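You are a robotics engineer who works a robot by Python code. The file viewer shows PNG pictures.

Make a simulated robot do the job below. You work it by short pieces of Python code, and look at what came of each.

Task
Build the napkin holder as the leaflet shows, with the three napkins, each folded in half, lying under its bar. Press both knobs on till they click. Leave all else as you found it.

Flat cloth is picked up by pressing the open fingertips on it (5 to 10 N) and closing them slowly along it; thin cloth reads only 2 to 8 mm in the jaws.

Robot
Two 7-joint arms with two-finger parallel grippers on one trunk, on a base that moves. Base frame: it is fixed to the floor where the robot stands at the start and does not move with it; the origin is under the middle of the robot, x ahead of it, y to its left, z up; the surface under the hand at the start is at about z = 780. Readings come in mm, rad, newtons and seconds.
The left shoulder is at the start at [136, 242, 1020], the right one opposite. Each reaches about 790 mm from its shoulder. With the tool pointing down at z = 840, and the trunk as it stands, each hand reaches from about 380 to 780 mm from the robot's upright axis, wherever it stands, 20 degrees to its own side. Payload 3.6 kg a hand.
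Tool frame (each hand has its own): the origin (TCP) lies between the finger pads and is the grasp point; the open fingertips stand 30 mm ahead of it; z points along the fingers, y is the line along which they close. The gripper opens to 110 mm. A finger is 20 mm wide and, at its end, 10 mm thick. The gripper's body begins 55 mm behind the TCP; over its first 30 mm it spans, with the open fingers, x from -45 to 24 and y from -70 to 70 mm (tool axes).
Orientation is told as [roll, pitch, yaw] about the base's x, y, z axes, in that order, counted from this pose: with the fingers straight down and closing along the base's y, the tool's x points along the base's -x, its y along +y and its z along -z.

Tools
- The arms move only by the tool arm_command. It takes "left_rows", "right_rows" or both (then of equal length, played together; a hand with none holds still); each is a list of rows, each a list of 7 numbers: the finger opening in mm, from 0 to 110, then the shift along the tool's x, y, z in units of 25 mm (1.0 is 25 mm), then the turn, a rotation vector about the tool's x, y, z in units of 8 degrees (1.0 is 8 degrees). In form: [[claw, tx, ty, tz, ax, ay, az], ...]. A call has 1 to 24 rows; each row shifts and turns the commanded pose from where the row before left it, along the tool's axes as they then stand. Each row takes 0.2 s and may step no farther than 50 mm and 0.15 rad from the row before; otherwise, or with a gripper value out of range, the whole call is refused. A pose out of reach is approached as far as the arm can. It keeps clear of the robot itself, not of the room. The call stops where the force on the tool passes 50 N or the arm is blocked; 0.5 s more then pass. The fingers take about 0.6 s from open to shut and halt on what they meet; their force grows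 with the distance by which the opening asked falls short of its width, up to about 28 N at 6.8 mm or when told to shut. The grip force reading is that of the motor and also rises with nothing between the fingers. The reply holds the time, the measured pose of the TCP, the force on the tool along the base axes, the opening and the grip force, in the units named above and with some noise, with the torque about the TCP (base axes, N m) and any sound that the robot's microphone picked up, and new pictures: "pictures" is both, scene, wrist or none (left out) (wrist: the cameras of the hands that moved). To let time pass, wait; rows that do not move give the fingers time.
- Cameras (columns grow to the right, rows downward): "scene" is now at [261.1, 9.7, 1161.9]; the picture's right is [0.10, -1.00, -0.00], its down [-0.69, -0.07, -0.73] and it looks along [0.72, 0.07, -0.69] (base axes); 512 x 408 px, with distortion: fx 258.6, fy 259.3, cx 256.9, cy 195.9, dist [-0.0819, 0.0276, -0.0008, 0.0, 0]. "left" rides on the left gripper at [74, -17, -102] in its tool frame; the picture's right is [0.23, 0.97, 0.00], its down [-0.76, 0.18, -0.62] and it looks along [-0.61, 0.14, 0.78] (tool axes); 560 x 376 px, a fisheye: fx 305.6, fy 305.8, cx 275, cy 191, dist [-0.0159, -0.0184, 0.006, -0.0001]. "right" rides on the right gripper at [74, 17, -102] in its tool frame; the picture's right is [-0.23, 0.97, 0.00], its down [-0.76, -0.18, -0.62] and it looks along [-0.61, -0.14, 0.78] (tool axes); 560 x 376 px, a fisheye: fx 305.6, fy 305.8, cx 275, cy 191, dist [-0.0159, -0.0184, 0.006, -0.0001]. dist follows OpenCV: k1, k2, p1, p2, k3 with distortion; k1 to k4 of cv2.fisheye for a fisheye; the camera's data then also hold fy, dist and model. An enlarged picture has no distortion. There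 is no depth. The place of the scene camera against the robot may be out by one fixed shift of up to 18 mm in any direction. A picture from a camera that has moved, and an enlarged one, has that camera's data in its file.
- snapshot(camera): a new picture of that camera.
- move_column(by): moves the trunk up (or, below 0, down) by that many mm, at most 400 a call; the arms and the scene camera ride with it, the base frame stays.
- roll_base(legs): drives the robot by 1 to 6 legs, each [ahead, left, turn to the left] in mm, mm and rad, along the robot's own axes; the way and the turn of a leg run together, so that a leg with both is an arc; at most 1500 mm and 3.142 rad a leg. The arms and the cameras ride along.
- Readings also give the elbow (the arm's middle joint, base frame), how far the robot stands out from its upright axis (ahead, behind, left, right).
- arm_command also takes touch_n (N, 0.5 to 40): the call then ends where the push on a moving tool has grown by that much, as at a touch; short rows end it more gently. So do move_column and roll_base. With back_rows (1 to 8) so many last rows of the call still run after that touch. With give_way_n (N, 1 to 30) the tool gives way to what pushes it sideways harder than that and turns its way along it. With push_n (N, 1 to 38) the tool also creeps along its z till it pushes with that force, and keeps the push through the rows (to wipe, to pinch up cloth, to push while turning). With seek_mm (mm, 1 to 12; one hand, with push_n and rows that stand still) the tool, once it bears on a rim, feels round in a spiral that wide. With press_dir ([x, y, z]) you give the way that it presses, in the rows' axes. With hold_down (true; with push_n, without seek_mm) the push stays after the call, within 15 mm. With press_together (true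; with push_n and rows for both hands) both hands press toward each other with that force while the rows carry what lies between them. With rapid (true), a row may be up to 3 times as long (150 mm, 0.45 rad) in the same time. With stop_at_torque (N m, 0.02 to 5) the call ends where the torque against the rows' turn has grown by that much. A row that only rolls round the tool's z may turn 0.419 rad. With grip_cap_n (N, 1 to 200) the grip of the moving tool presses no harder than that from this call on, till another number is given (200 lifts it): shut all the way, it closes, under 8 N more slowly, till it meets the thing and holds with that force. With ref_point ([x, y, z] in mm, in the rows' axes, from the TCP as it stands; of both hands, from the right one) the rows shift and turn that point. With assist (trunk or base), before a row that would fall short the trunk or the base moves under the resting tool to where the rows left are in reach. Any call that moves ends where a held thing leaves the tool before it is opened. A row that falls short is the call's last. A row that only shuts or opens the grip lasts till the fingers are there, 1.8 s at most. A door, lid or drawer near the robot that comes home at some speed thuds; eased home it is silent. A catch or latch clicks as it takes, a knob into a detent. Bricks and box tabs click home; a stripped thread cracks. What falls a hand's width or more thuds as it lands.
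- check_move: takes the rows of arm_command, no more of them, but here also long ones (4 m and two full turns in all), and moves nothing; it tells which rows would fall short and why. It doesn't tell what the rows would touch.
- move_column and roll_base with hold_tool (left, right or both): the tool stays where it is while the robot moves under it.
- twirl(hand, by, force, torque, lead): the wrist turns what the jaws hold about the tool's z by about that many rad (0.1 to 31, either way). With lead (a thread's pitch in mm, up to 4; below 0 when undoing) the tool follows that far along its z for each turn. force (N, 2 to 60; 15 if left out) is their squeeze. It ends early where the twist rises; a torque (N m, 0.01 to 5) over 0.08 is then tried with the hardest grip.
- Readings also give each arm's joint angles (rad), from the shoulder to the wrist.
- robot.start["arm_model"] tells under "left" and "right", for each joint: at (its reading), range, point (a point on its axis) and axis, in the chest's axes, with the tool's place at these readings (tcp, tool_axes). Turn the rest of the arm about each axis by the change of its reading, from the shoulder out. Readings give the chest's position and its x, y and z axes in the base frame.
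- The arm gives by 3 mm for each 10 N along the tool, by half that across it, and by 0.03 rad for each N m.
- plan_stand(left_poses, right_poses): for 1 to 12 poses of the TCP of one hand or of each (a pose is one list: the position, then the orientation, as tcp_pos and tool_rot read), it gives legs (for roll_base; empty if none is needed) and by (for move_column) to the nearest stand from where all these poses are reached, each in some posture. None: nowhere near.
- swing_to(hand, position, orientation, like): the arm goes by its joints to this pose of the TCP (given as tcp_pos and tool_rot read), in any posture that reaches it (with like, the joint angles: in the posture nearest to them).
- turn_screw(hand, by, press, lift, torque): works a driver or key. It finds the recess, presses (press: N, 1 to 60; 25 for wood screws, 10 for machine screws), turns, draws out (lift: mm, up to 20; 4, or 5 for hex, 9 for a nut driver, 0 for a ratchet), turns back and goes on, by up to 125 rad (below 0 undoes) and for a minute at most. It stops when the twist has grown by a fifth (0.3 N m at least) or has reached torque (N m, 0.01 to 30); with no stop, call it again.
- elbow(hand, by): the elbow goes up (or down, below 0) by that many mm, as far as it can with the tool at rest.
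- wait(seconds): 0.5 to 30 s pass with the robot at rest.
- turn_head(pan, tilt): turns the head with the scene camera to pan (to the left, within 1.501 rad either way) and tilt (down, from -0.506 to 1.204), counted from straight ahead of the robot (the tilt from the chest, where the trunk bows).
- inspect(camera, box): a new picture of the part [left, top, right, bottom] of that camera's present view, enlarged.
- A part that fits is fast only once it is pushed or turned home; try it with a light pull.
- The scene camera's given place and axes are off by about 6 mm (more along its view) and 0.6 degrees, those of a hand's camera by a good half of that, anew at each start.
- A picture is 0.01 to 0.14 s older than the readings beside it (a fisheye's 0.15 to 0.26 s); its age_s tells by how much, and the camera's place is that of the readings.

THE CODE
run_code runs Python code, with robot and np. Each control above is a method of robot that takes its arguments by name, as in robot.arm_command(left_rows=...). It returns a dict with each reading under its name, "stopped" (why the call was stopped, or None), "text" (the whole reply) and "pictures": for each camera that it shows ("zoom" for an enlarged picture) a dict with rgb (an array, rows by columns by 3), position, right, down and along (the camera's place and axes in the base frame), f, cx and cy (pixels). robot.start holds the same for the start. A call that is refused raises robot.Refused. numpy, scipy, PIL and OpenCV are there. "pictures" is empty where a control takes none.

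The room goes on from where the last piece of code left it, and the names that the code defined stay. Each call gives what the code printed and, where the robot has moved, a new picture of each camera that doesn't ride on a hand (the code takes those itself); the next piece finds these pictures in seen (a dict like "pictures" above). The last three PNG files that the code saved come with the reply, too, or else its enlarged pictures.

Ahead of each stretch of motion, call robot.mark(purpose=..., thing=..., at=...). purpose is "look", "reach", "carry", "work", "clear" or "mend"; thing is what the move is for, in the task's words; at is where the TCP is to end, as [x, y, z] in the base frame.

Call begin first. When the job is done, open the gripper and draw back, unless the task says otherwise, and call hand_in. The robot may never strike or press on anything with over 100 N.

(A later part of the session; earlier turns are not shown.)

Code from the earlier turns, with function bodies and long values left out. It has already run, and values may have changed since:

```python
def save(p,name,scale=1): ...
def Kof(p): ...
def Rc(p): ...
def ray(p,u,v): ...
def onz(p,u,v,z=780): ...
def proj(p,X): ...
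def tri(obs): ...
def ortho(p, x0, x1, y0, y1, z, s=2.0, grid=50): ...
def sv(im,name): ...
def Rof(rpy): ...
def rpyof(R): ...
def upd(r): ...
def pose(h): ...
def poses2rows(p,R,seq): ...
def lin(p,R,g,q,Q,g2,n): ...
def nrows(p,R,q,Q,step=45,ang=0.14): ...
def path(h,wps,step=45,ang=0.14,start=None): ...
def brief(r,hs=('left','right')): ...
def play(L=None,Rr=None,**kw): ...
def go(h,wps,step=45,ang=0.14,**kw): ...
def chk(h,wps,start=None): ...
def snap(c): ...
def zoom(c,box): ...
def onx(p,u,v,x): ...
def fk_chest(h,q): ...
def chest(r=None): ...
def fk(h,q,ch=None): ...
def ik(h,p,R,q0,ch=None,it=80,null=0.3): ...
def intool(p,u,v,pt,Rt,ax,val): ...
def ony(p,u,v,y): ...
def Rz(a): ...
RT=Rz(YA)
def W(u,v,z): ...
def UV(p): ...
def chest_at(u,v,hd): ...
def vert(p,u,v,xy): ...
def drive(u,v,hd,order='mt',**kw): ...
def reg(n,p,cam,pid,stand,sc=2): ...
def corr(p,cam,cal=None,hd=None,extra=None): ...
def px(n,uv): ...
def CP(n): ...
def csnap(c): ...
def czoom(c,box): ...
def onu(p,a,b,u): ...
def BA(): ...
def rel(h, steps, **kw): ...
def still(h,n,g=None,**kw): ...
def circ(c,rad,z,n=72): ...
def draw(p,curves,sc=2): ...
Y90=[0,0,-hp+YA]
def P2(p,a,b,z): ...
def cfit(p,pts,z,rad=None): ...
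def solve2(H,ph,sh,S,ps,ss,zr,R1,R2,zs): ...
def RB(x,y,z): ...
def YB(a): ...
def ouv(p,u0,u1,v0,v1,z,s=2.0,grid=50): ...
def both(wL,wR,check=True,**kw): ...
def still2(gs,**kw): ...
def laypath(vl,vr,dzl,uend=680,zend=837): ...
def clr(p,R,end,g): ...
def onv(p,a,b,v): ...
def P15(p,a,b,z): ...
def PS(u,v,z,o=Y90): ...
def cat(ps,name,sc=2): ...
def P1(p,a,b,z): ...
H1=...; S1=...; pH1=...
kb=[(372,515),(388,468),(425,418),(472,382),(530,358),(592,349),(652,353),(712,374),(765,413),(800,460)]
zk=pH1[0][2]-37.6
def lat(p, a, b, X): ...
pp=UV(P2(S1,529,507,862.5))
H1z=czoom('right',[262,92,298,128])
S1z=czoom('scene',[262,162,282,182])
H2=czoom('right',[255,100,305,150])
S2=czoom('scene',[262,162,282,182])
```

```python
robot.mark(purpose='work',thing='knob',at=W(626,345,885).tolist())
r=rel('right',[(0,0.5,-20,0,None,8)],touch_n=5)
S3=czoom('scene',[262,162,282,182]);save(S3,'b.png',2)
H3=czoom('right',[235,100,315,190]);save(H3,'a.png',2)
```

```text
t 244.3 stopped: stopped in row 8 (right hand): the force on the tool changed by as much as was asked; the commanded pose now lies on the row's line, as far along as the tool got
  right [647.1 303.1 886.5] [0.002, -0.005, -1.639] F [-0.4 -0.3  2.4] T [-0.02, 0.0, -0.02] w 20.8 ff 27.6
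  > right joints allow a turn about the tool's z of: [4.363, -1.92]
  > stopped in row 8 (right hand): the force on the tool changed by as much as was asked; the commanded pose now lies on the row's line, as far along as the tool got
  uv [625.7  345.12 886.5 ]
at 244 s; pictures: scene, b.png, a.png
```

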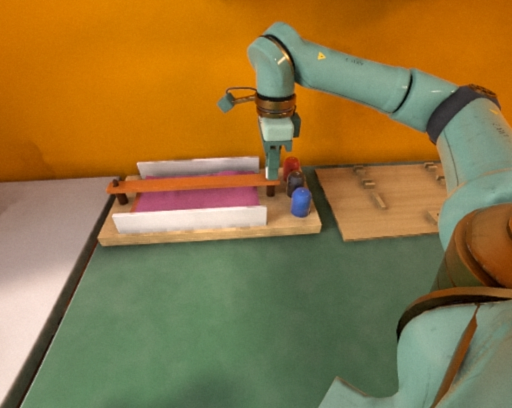

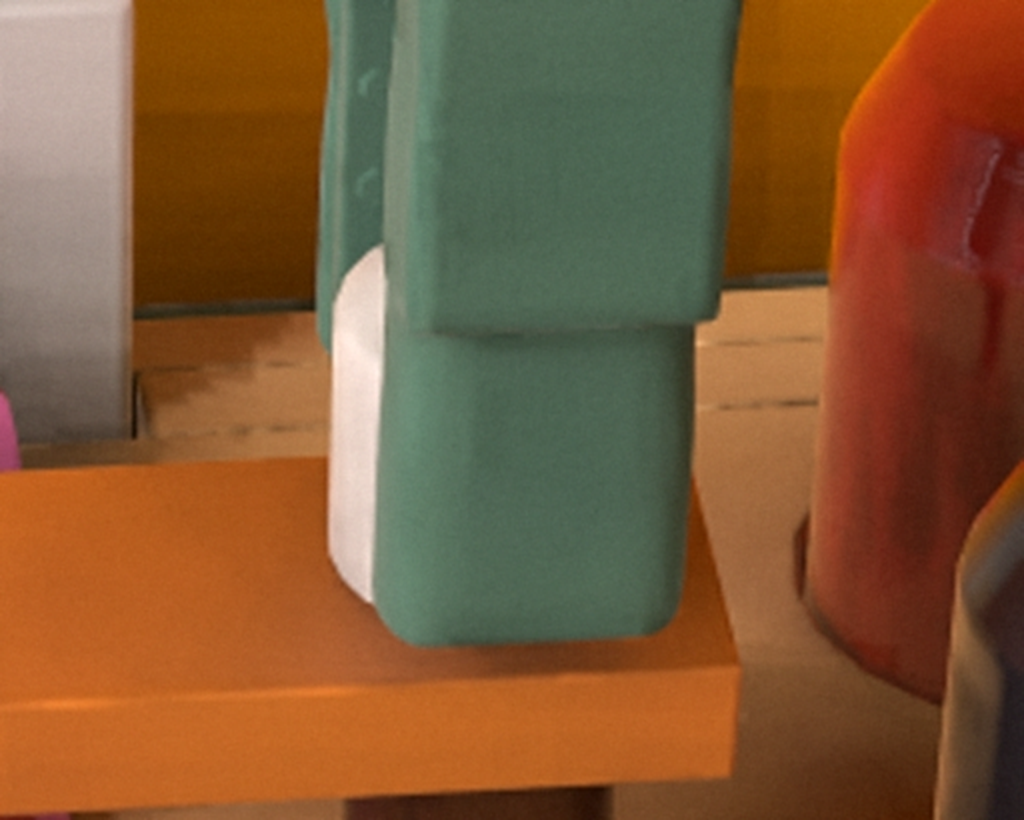

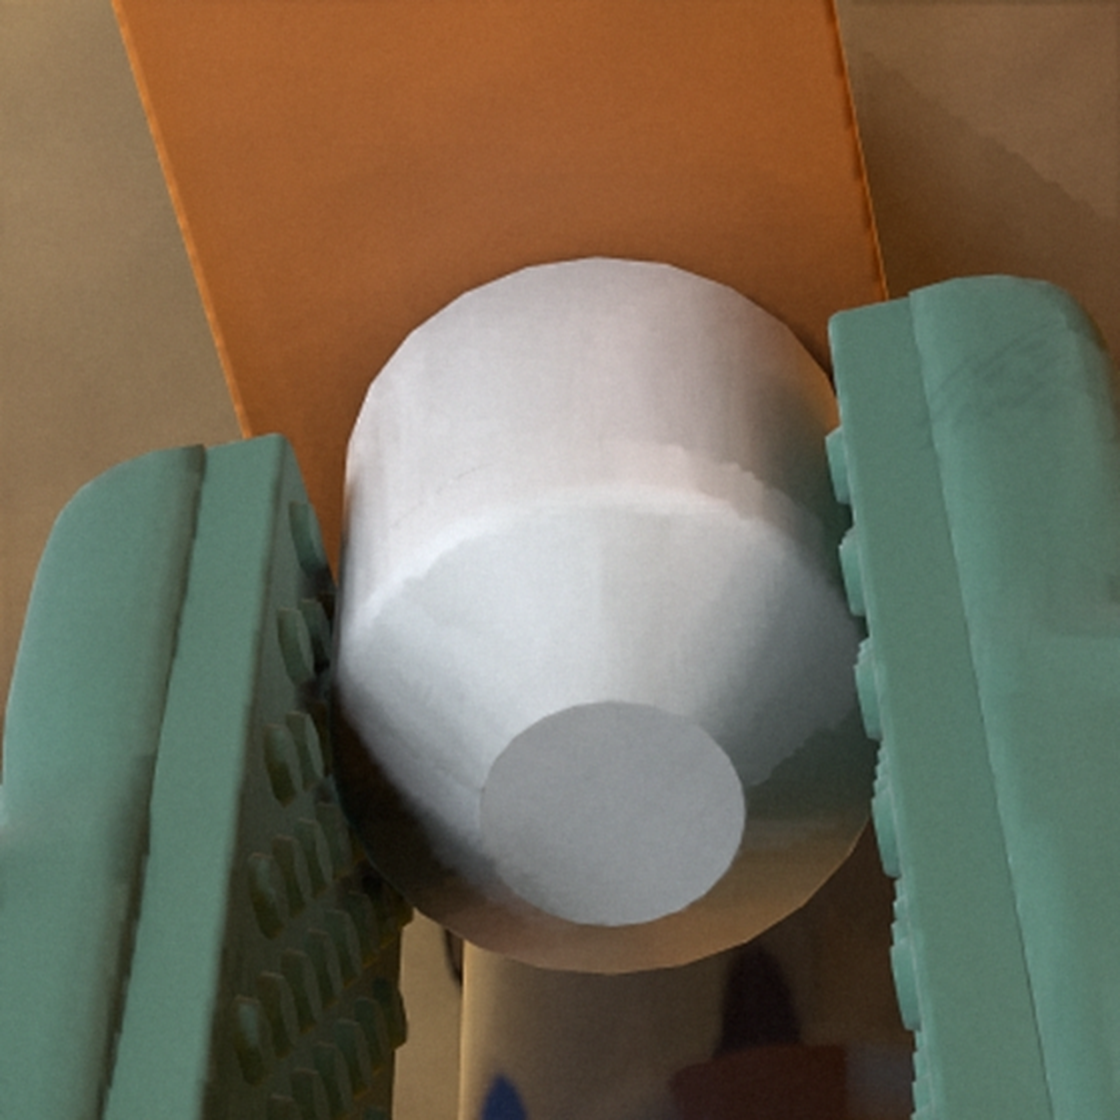

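```python
r=still('right',8,0,push_n=30)
S3=czoom('scene',[262,162,282,182]);save(S3,'b.png',2)
H3=czoom('right',[235,100,315,190]);save(H3,'a.png',2)
```

```text
t 246.1 stopped: None
  right [646.1 303.5 879.2] [0.007, -0.002, -1.639] F [-0.1 -2.4 28.1] T [-0.1, -0.03, -0.01] w 20.8 ff 28.6
  > left_mean force: [-0.5, 0.02, -0.62]
  > right_mean force: [0.49, -1.73, 20.29]
  > right joints allow a turn about the tool's z of: [4.363, -1.92]
  > heard: snap
  uv [624.68 345.45 879.2 ]
at 246 s; pictures: scene, b.png, a.png
```

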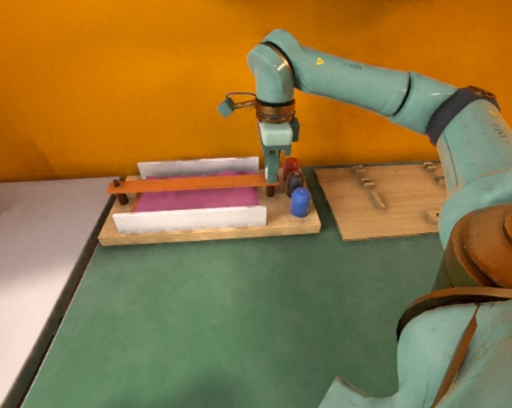

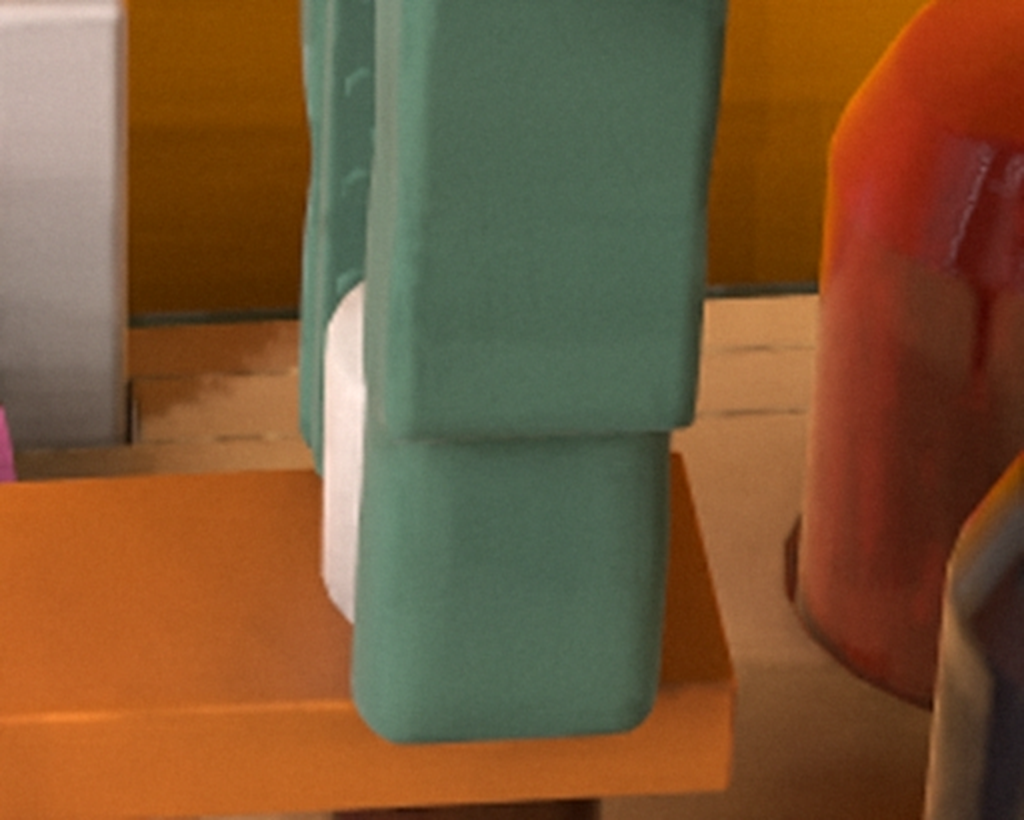

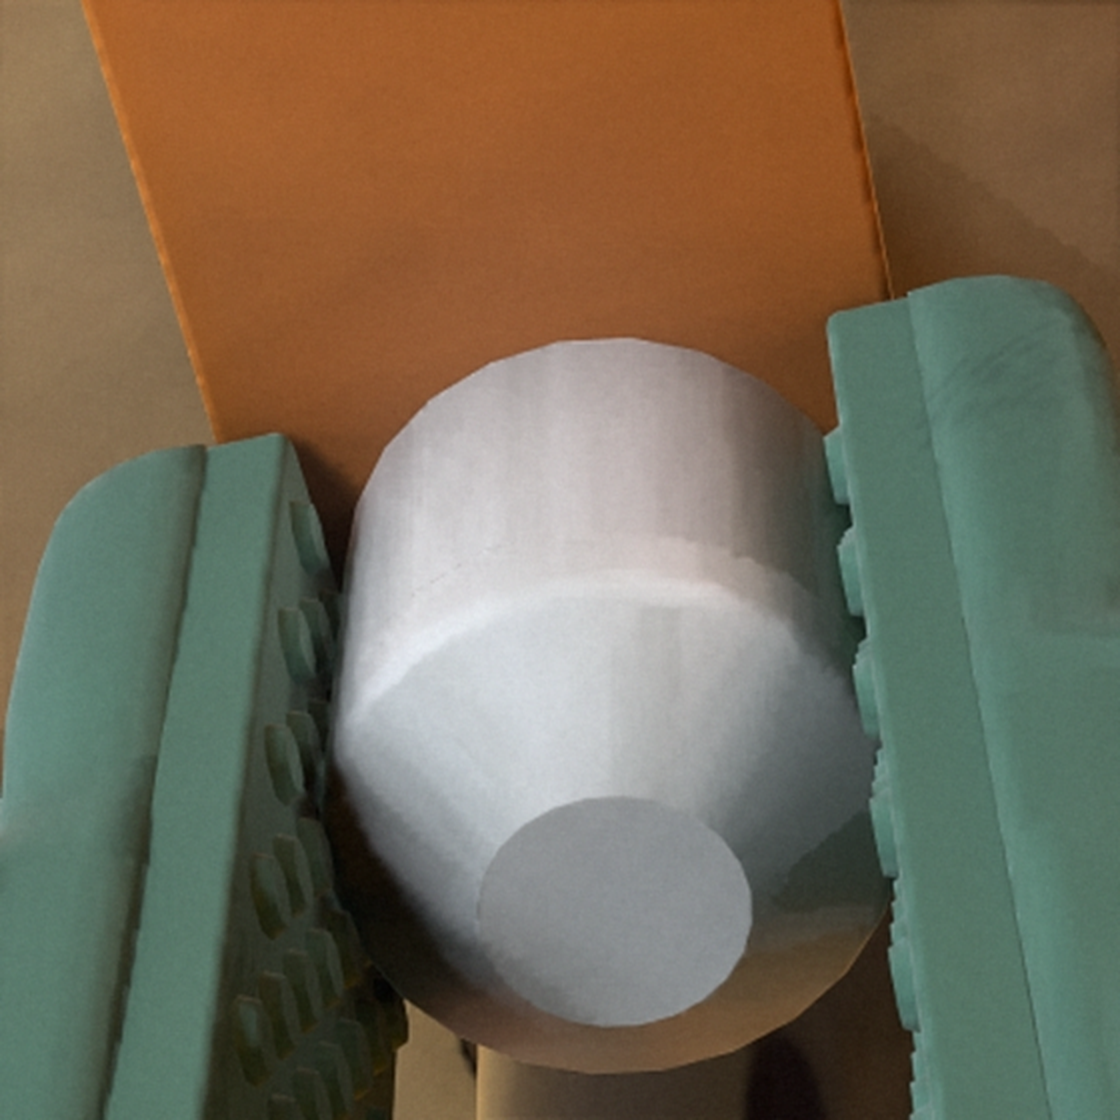

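```python
r=rel('right',[(0.3,0.8,8.5,0,None,3)])
r=rel('right',[(0,0,3.0,0,None,2),(0,0,0,0,None,2)])
S4=czoom('scene',[252,160,296,204]);save(S4,'b.png',2)
```

```text
t 246.9 stopped: None
  right [646.6 303.9 879.2] [0.004, -0.003, -1.639] F [-0.2 -1.9 10.7] T [-0.05, -0.03, -0.03] w 20.5 ff 28.2
  > right joints allow a turn about the tool's z of: [4.363, -1.92]
  uv [625.15 345.88 879.2 ]
t 247.8 stopped: None
  right [646.8 303.9 879.4] [0.002, -0.005, -1.639] F [-0.4 -0.9  3.7] T [-0.04, 0.0, -0.01] w 20.5 ff 27.8
  > left_mean force: [-0.53, 0.22, -0.51]
  > right_mean force: [-0.44, -1.04, 3.69]
  > right joints allow a turn about the tool's z of: [4.363, -1.92]
  uv [625.35 345.9  879.4 ]
at 248 s; pictures: scene, b.png
```

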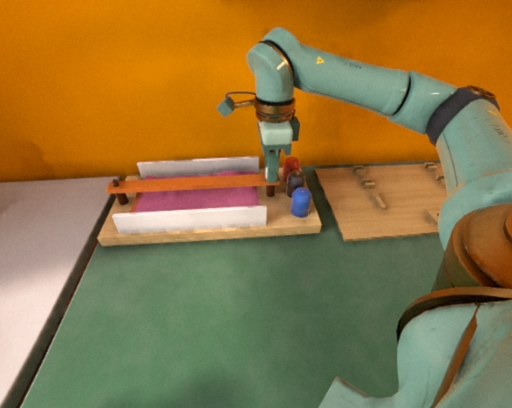

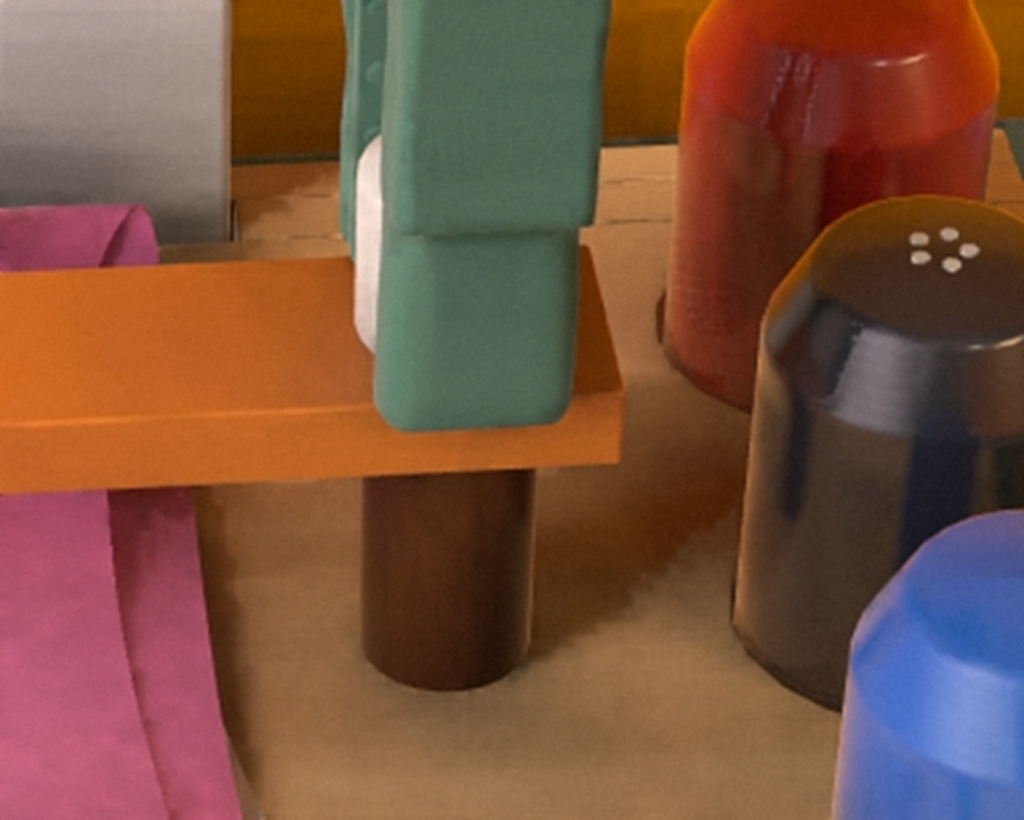

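```python
r=rel('right',[(0,0,3.6,0,None,2),(0,0,0,0,None,2)])
S5=czoom('scene',[252,160,296,204]);save(S5,'b.png',2)
```

```text
t 248.7 stopped: None
  right [647.7 304.1 881.8] [0.0, -0.007, -1.639] F [-0.8 -0.5 -0.4] T [-0.03, -0.01, -0.02] w 20.5 ff 28.3
  > left_mean force: [-0.53, 0.26, -0.54]
  > right_mean force: [-0.64, -0.69, -0.61]
  > right joints allow a turn about the tool's z of: [4.363, -1.92]
  uv [626.23 346.16 881.8 ]
at 249 s; pictures: scene, b.png
```

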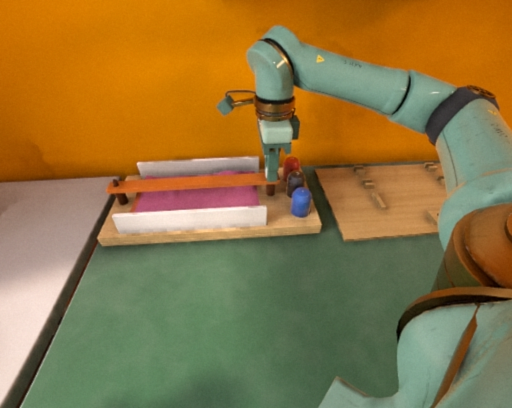

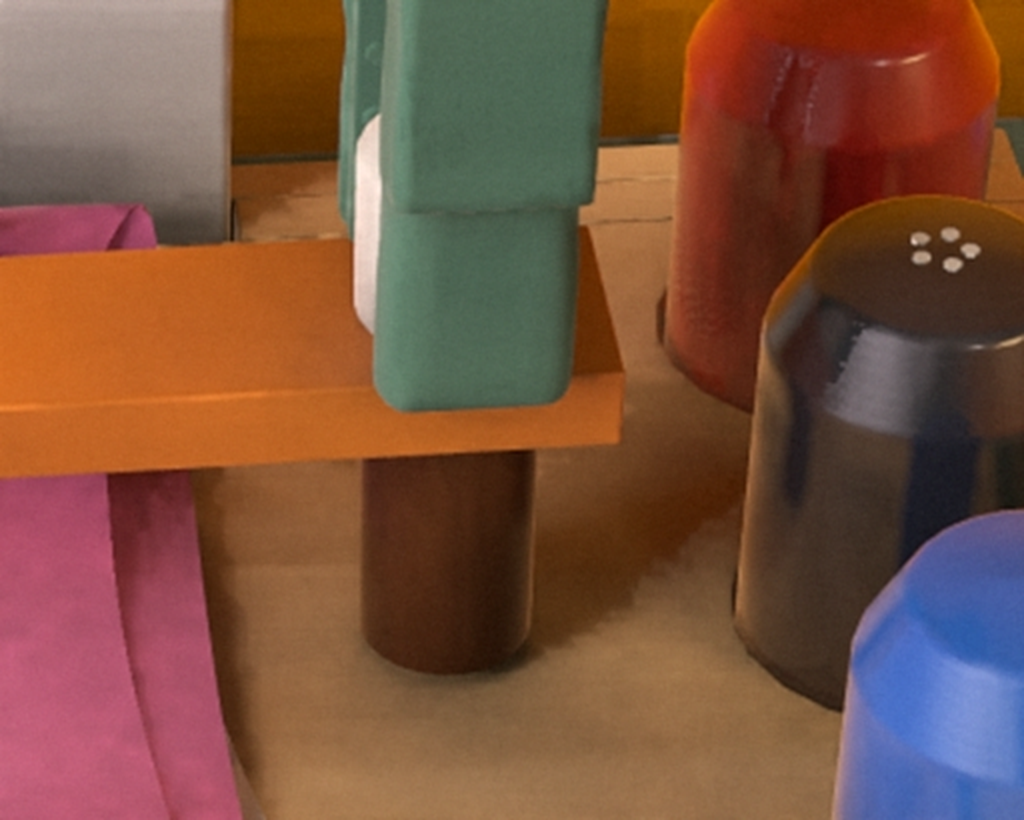

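```python
r=rel('right',[(-0.6,0,-3.8,0,None,2),(0,0,0,0,None,1)])
robot.mark(purpose='clear',thing='knob',at=W(625,340,915).tolist())
r=rel('right',[(0,0,1.0,0,None,1),(0,0,0,0,36,2),(0,0,16,0,40,1),(0,-3,20,0,42,1)])
S6=czoom('scene',[252,160,296,204]);save(S6,'b.png',2)
H6=czoom('right',[235,90,315,190]);save(H6,'a.png',2)
print(chk('right',[(W(620,250,912),Y90,44),(W(650,-100,890),Y90,44),(W(675.7,-177,850),Y90,44),(W(675.7,-177,822),Y90,44)]))
```

```text
t 249.6 stopped: None
  right [646.9 304.2 879.6] [0.002, -0.005, -1.639] F [-0.4 -1.3  3.9] T [-0.05, 0.01, -0.02] w 20.5 ff 28.0
  > right joints allow a turn about the tool's z of: [4.363, -1.92]
  uv [625.43 346.2  879.6 ]
t 251.1 stopped: None
  right [646.9 301.1 915.3] [0.0, 0.0, -1.632] F [-0.3 -0.2  0.1] T [0.04, -0.03, -0.02] w 42.7 ff 0.0
  > right joints allow a turn about the tool's z of: [4.363, -1.92]
  uv [625.63 343.11 915.3 ]
every row is in reach
at 251 s; pictures: scene, b.png, a.png
```

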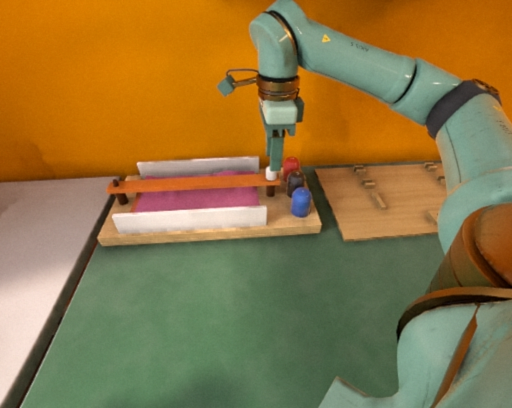

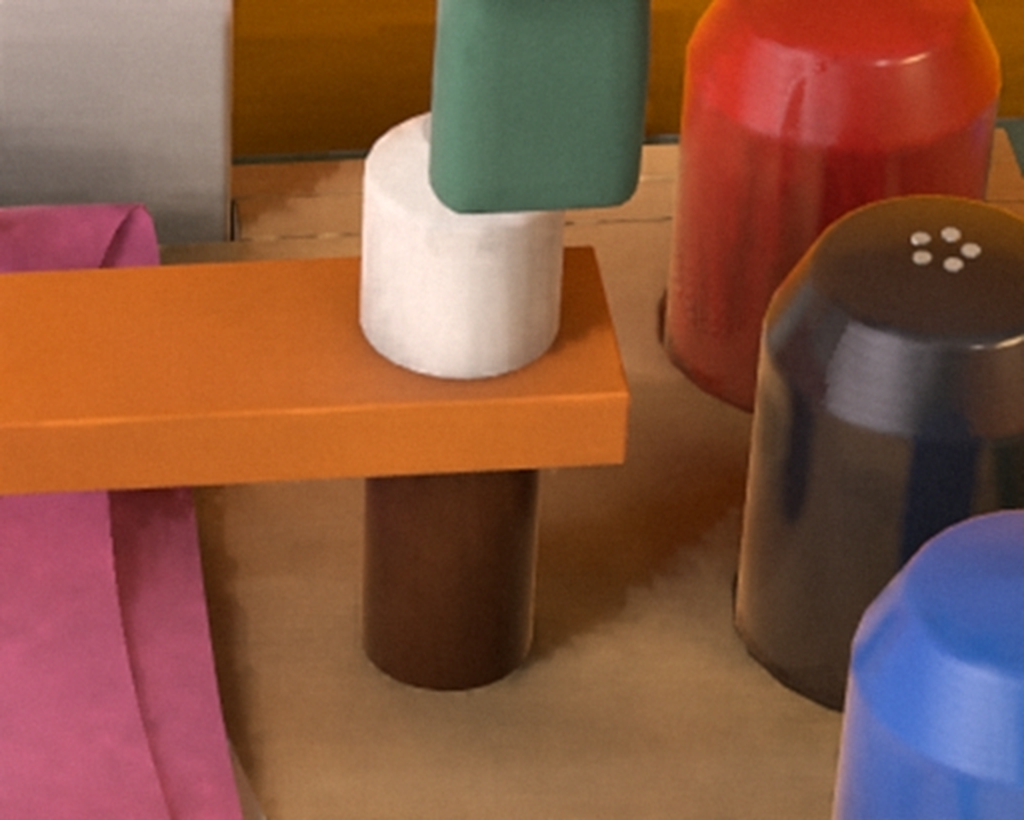

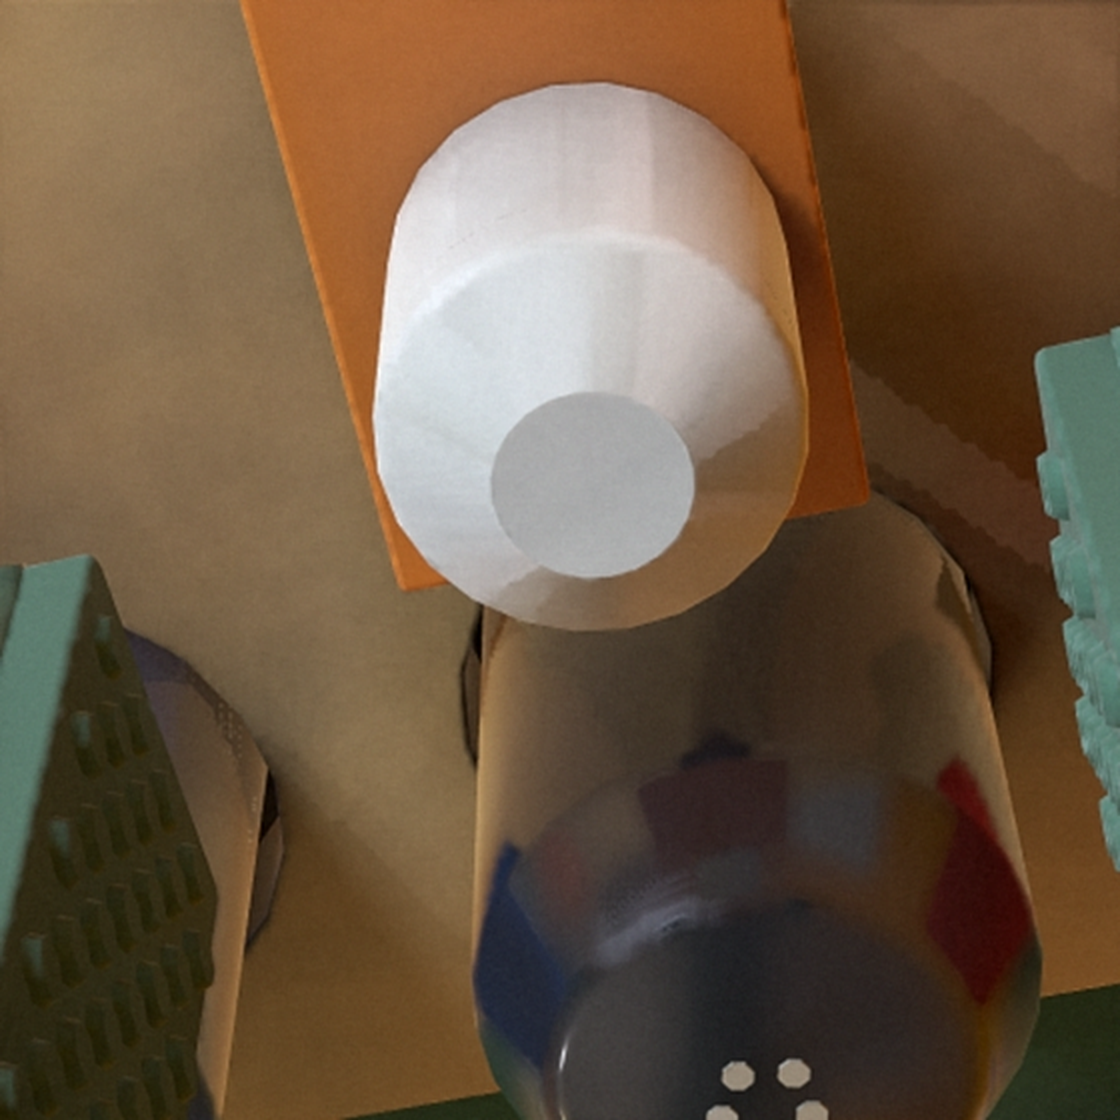

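```python
robot.mark(purpose='reach',thing='second knob',at=W(675.7,-176.9,821).tolist())
r=go('right',[(W(626,250,912),Y90,44,3),(W(655,-80,890),Y90,44,7),(W(673,-165,868),Y90,44,3),(W(675.7,-176.9,848),Y90,44,2)])
print(UV(pose('right')[0]))
R60=csnap('right');save(R60,'a.png',2)
K3=czoom('right',[235,90,315,170]);save(K3,'b.png',2)
```

```text
t 254.5 stopped: None
  right [ 661.5 -220.8  849.6] [0.0, -0.002, -1.637] F [-0.2 -0.1  0. ] T [0.02, -0.02, -0.02] w 42.7 ff 0.0
  > right joints allow a turn about the tool's z of: [5.76, -0.349]
[ 674.62 -176.69  849.6 ]
at 254 s; pictures: scene, a.png, b.png
```

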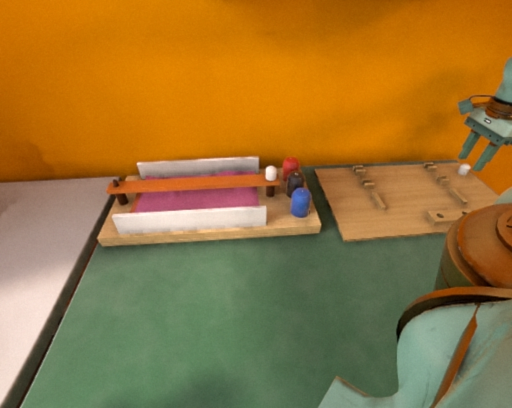

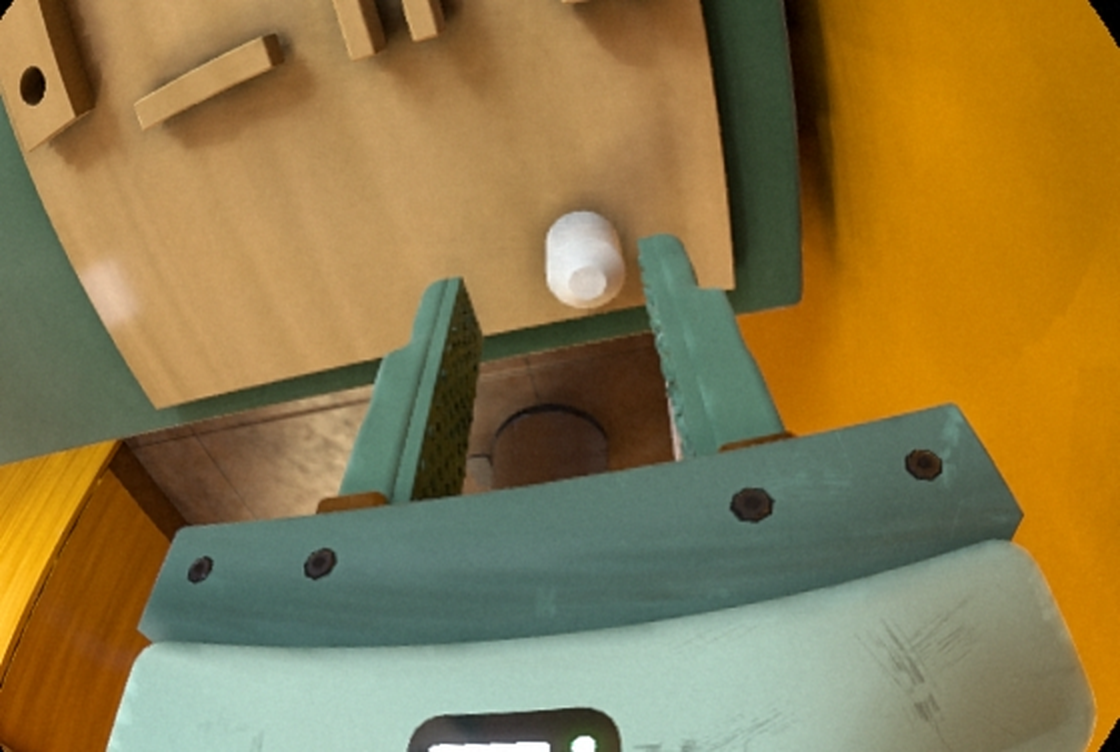

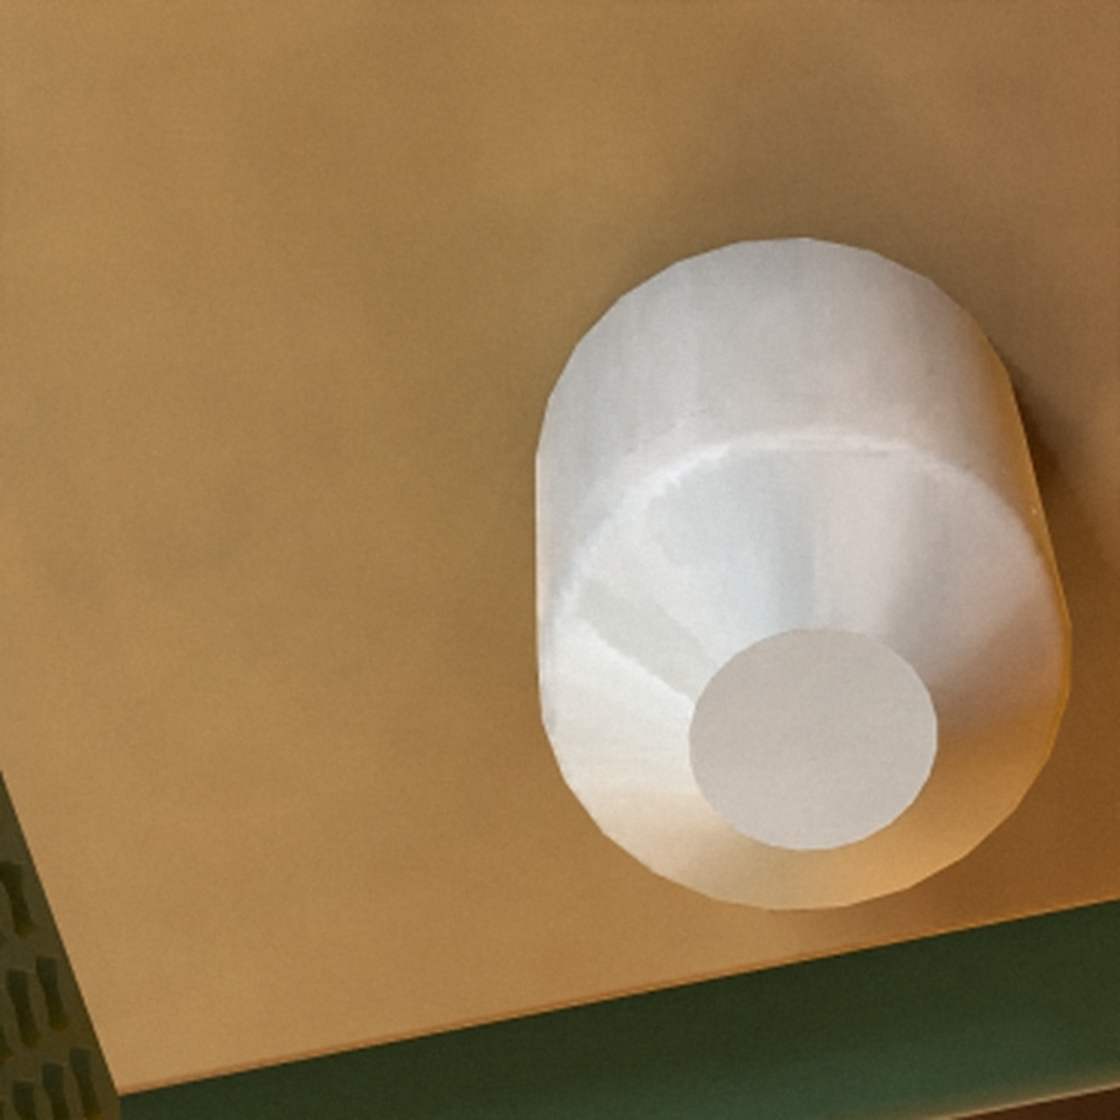

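```python
for dz in (-2,0,2):
    print(dz,cfit(K3,[(689,738),(812,628),(937,735),(810,850),(725,660),(900,817)],808.4+dz),cfit(K3,[(542,715),(605,835),(720,895),(850,905),(970,850),(1050,755),(1071,660),(820,430),(640,485)],803+dz),
      cfit(K3,[(536,460),(550,400),(620,298),(740,242),(810,237),(925,278),(1008,372)],783.7+dz))
```

```text
-2 (array([ 682.26, -183.17]), np.float64(5.120280225588526)) (array([ 682.19, -183.19]), np.float64(11.15814316687516)) (array([ 682.08, -183.  ]), np.float64(11.130750369300486))
0 (array([ 682.37, -182.05]), np.float64(5.050235080085251)) (array([ 682.3 , -182.11]), np.float64(11.01093755984845)) (array([ 682.18, -182.05]), np.float64(11.000489545490662))
2 (array([ 682.48, -180.94]), np.float64(4.980189934510051)) (array([ 682.41, -181.04]), np.float64(10.863731952828713)) (array([ 682.27, -181.1 ]), np.float64(10.87022872170567))
at 254 s; pictures: none, as the robot has not moved
```

```python
robot.mark(purpose='reach',thing='second knob',at=W(682.3,-182.1,821).tolist())
r=go('right',[(W(682,-182,840),Y90,42,2),(W(682.3,-182.1,828),Y90,40,1),(W(682.3,-182.1,821),Y90,36,2)])
r=still('right',1,0)
G2=czoom('right',[235,110,315,190]);save(G2,'a.png',2);pG2=pose('right');print(UV(pG2[0]))
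if 17<r['right_grip_width']<24:
    robot.mark(purpose='carry',thing='second knob',at=W(630,660,886).tolist())
    wp=[(W(682,-181,845),Y90,0,2),(W(665,-140,885),Y90,0,2),(W(600,120,908),Y90,0,6),(W(570,330,914),Y90,0,5),(W(590,520,914),Y90,0,4),(W(622,635,914),Y90,0,3),(W(629,654,911),Y90,0,2)]
    c=chk('right',wp+[(W(630,660,880),Y90,0)]);print(c)
    if 'short' not in c:
        r=go('right',wp)
        print(UV(pose('right')[0]))
        H1=czoom('right',[250,90,310,150]);save(H1,'b.png',2);pH1=pose('right')
        S1=czoom('scene',[92,158,136,198]);save(S1,'c.png',2)
```

```text
t 255.7 stopped: None
  right [ 668.9 -226.7  821.1] [0.0, 0.002, -1.639] F [0.  0.1 0.1] T [0.0, 0.0, -0.02] w 37.5 ff 0.1
  > right joints allow a turn about the tool's z of: [5.76, -0.175]
t 256.3 stopped: None
  right [ 669.2 -226.5  821.8] [0.0, 0.002, -1.637] F [-0.2 -0.2  0.2] T [0.04, 0.0, -0.02] w 20.5 ff 27.6
  > left_mean force: [-0.27, -0.07, -0.48]
  > right_mean force: [-0.07, -0.09, 0.2]
  > right joints allow a turn about the tool's z of: [5.76, -0.175]
  uv [ 682.68 -181.87  821.8 ]
[ 682.68 -181.87  821.8 ]
Traceback (most recent call last):
  File "code133", line 8, in <module>
    c=chk('right',wp+[(W(630,660,880),Y90,0)]);print(c)
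  File "code4", line 59, in chk
    return robot.check_move(**{h+'_rows':poses2rows(*pose(h),s)})['text']
           ~~~~~~~~~~~~~~~~^^^^^^^^^^^^^^^^^^^^^^^^^^^^^^^^^^^^^^
Refused: the rows must be a list of 1 to 24 entries
at 256 s; pictures: scene, a.png
```

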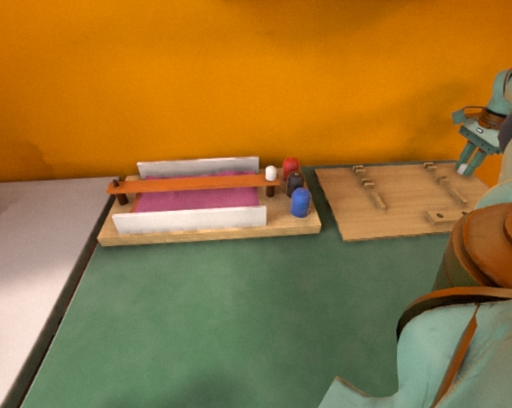

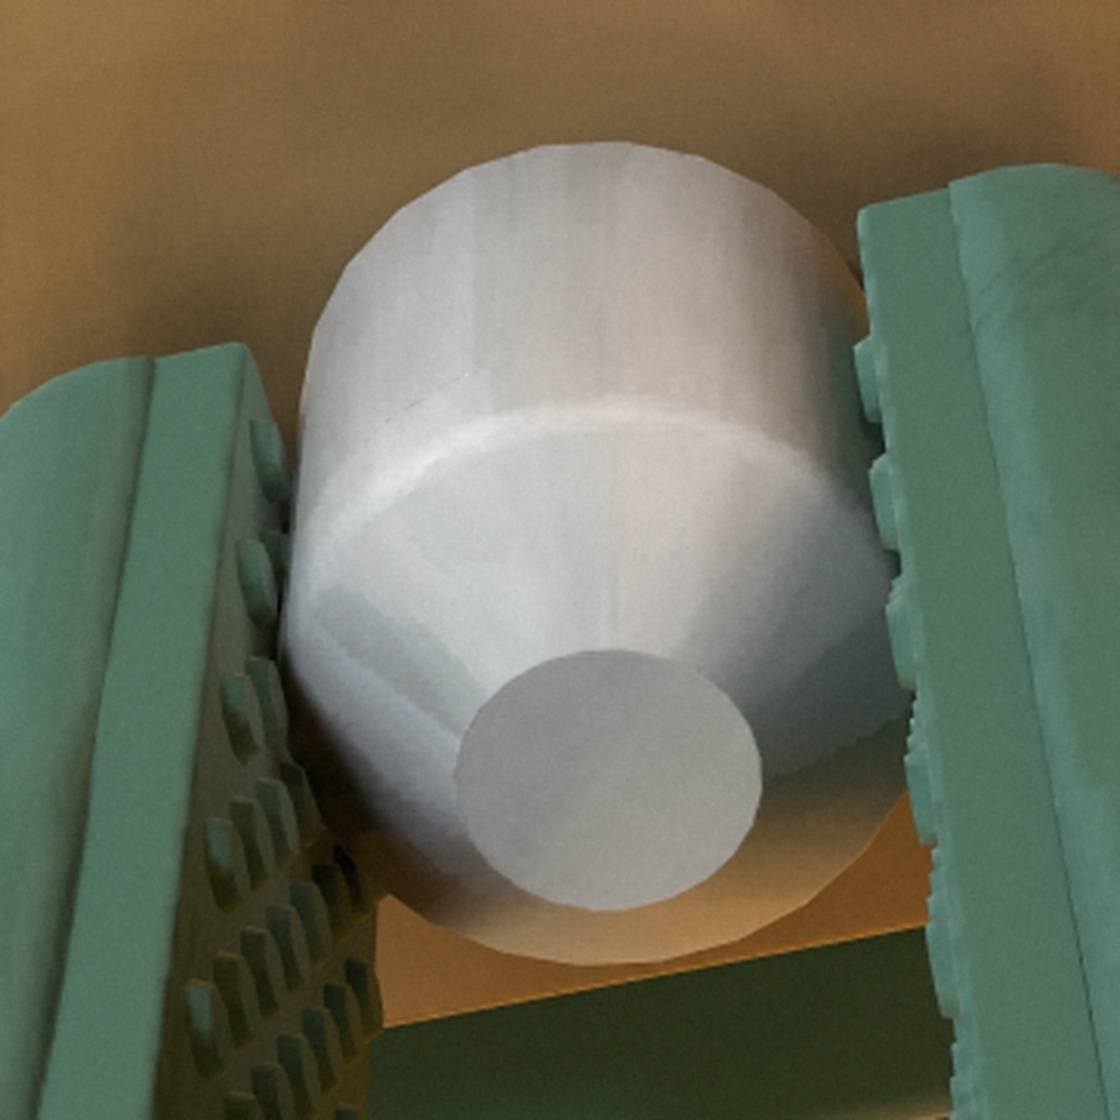

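```python
c=chk('right',[w[:3] for w in wp]+[(W(630,660,880),Y90,0)]);print(c)
if 'short' not in c:
    r=go('right',wp)
    print(UV(pose('right')[0]))
    H1=czoom('right',[250,90,310,150]);save(H1,'b.png',2);pH1=pose('right')
    S1=czoom('scene',[92,158,136,198]);save(S1,'c.png',2)
```

```text
every row is in reach
t 262.2 stopped: None
  right [671.1 610.  907.5] [0.003, -0.004, -1.641] F [0. 0. 0.] T [0.0, 0.01, -0.02] w 20.5 ff 27.8
  > right joints allow a turn about the tool's z of: [4.189, -2.094]
[629.41 652.93 907.5 ]
at 262 s; pictures: scene, b.png, c.png
```

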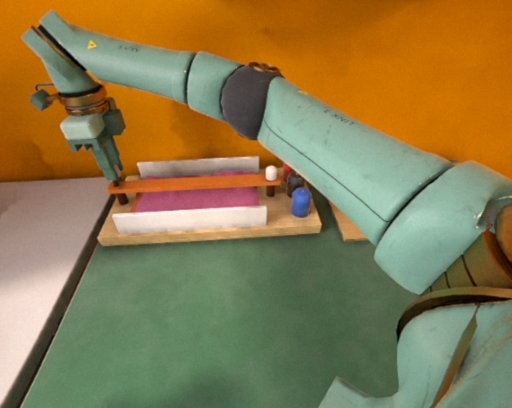

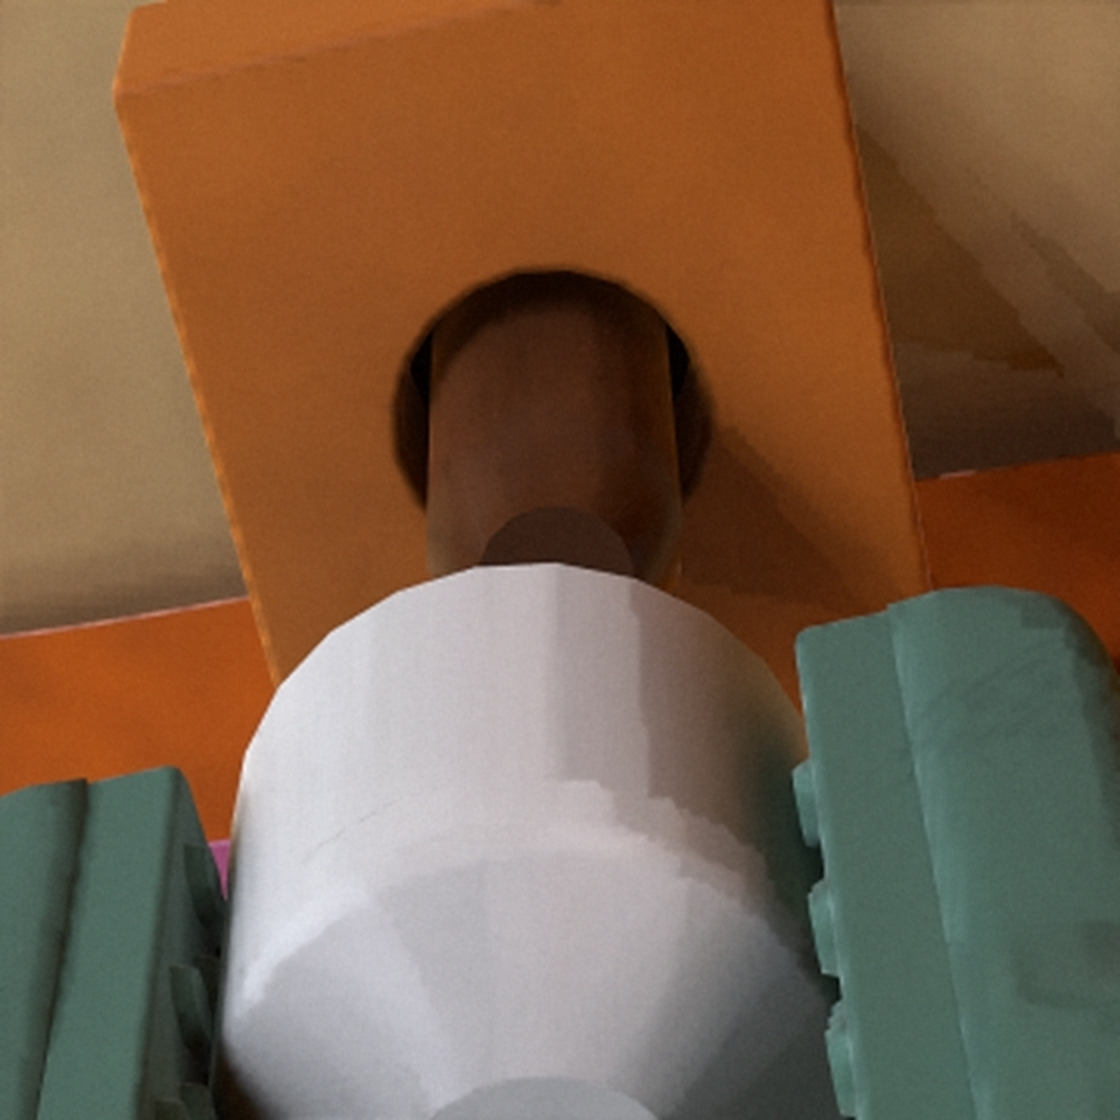

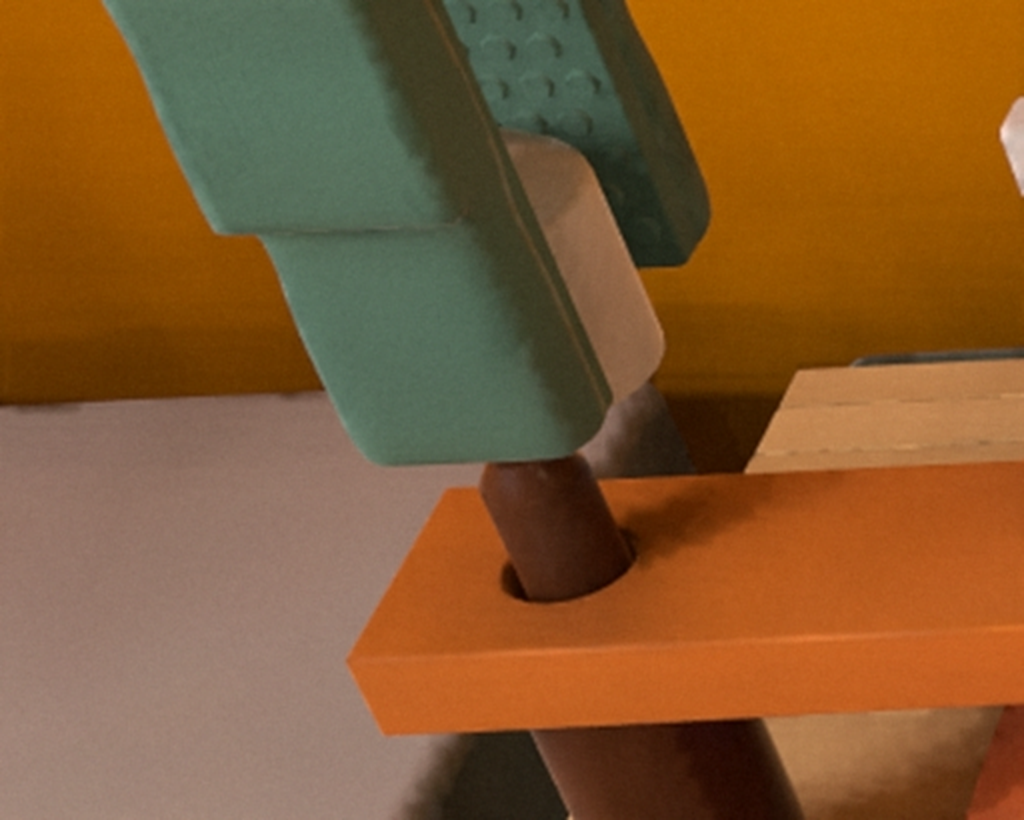

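```python
kb=[(247,750),(280,685),(332,632),(400,590),(477,566),(557,562),(637,578),(705,610),(765,658)]
zk=pH1[0][2]-37.8
print('knob bottom',zk,cfit(H1,kb,zk))
for z in (856.5,858.5,860.5,862.5):
    l=[UV(P2(H1,a,b,z-14)) for a,b in [(118,130),(278,680)]];rr=[UV(P2(H1,a,b,z-14)) for a,b in [(845,70),(931,585)]]
    print(z,'pin',cfit(H1,[(480,565),(505,522),(558,506),(608,525),(634,572)],z),'bar w',np.mean([q[0] for q in rr])-np.mean([q[0] for q in l]))
pp=np.array([626.3,663.0,862.5])
print('knob right edge',lat(S1,662,335,pp),lat(S1,595,180,pp),'pin edges',lat(S1,481,492,pp),lat(S1,598,480,pp),lat(S1,527,597,pp),lat(S1,632,555,pp))
print(cfit(S1,[(664,345),(660,367),(645,385),(615,403)],zk,11),UV(P2(S1,530,452,862.5)))
```

```text
knob bottom 869.7 (array([629.55, 653.04]), np.float64(11.298143251315594))
856.5 pin (array([631.65, 657.11]), np.float64(3.085044776416377)) bar w 28.770499557830817
858.5 pin (array([631.82, 658.03]), np.float64(3.044950315152706)) bar w 28.42776680610234
860.5 pin (array([631.99, 658.95]), np.float64(3.0048558538975314)) bar w 28.085034054373864
862.5 pin (array([632.16, 659.87]), np.float64(2.964761392395966)) bar w 27.74230130264516
knob right edge (np.float64(15.651843956596377), array([-0.47,  0.88])) (np.float64(15.660948399226571), array([-0.47,  0.88])) pin edges (np.float64(-4.588242873487603), array([-0.51,  0.86])) (np.float64(5.221809221991349), array([-0.49,  0.87])) (np.float64(-4.881674256234977), array([-0.51,  0.86])) (np.float64(5.222174976564885), array([-0.49,  0.87]))
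(array([630.25, 659.54]), np.float64(8.028519798480588)) [626.58 662.26 862.5 ]
at 262 s; pictures: none, as the robot has not moved
```

```python
r=rel('right',[(2.5,6.1,-2,0,None,1),(0,0,-3,0,None,1)])
H2=czoom('right',[255,100,305,150]);save(H2,'a.png',2);pH2=pose('right')
S2=czoom('scene',[92,158,136,198]);save(S2,'b.png',2)
```

```text
t 263.6 stopped: None
  right [674.  616.5 902.2] [0.003, -0.004, -1.641] F [-0.1 -0.1  0. ] T [0.02, 0.0, -0.01] w 20.5 ff 27.9
  > right joints allow a turn about the tool's z of: [4.189, -2.094]
  uv [631.87 659.61 902.2 ]
at 264 s; pictures: scene, a.png, b.png
```

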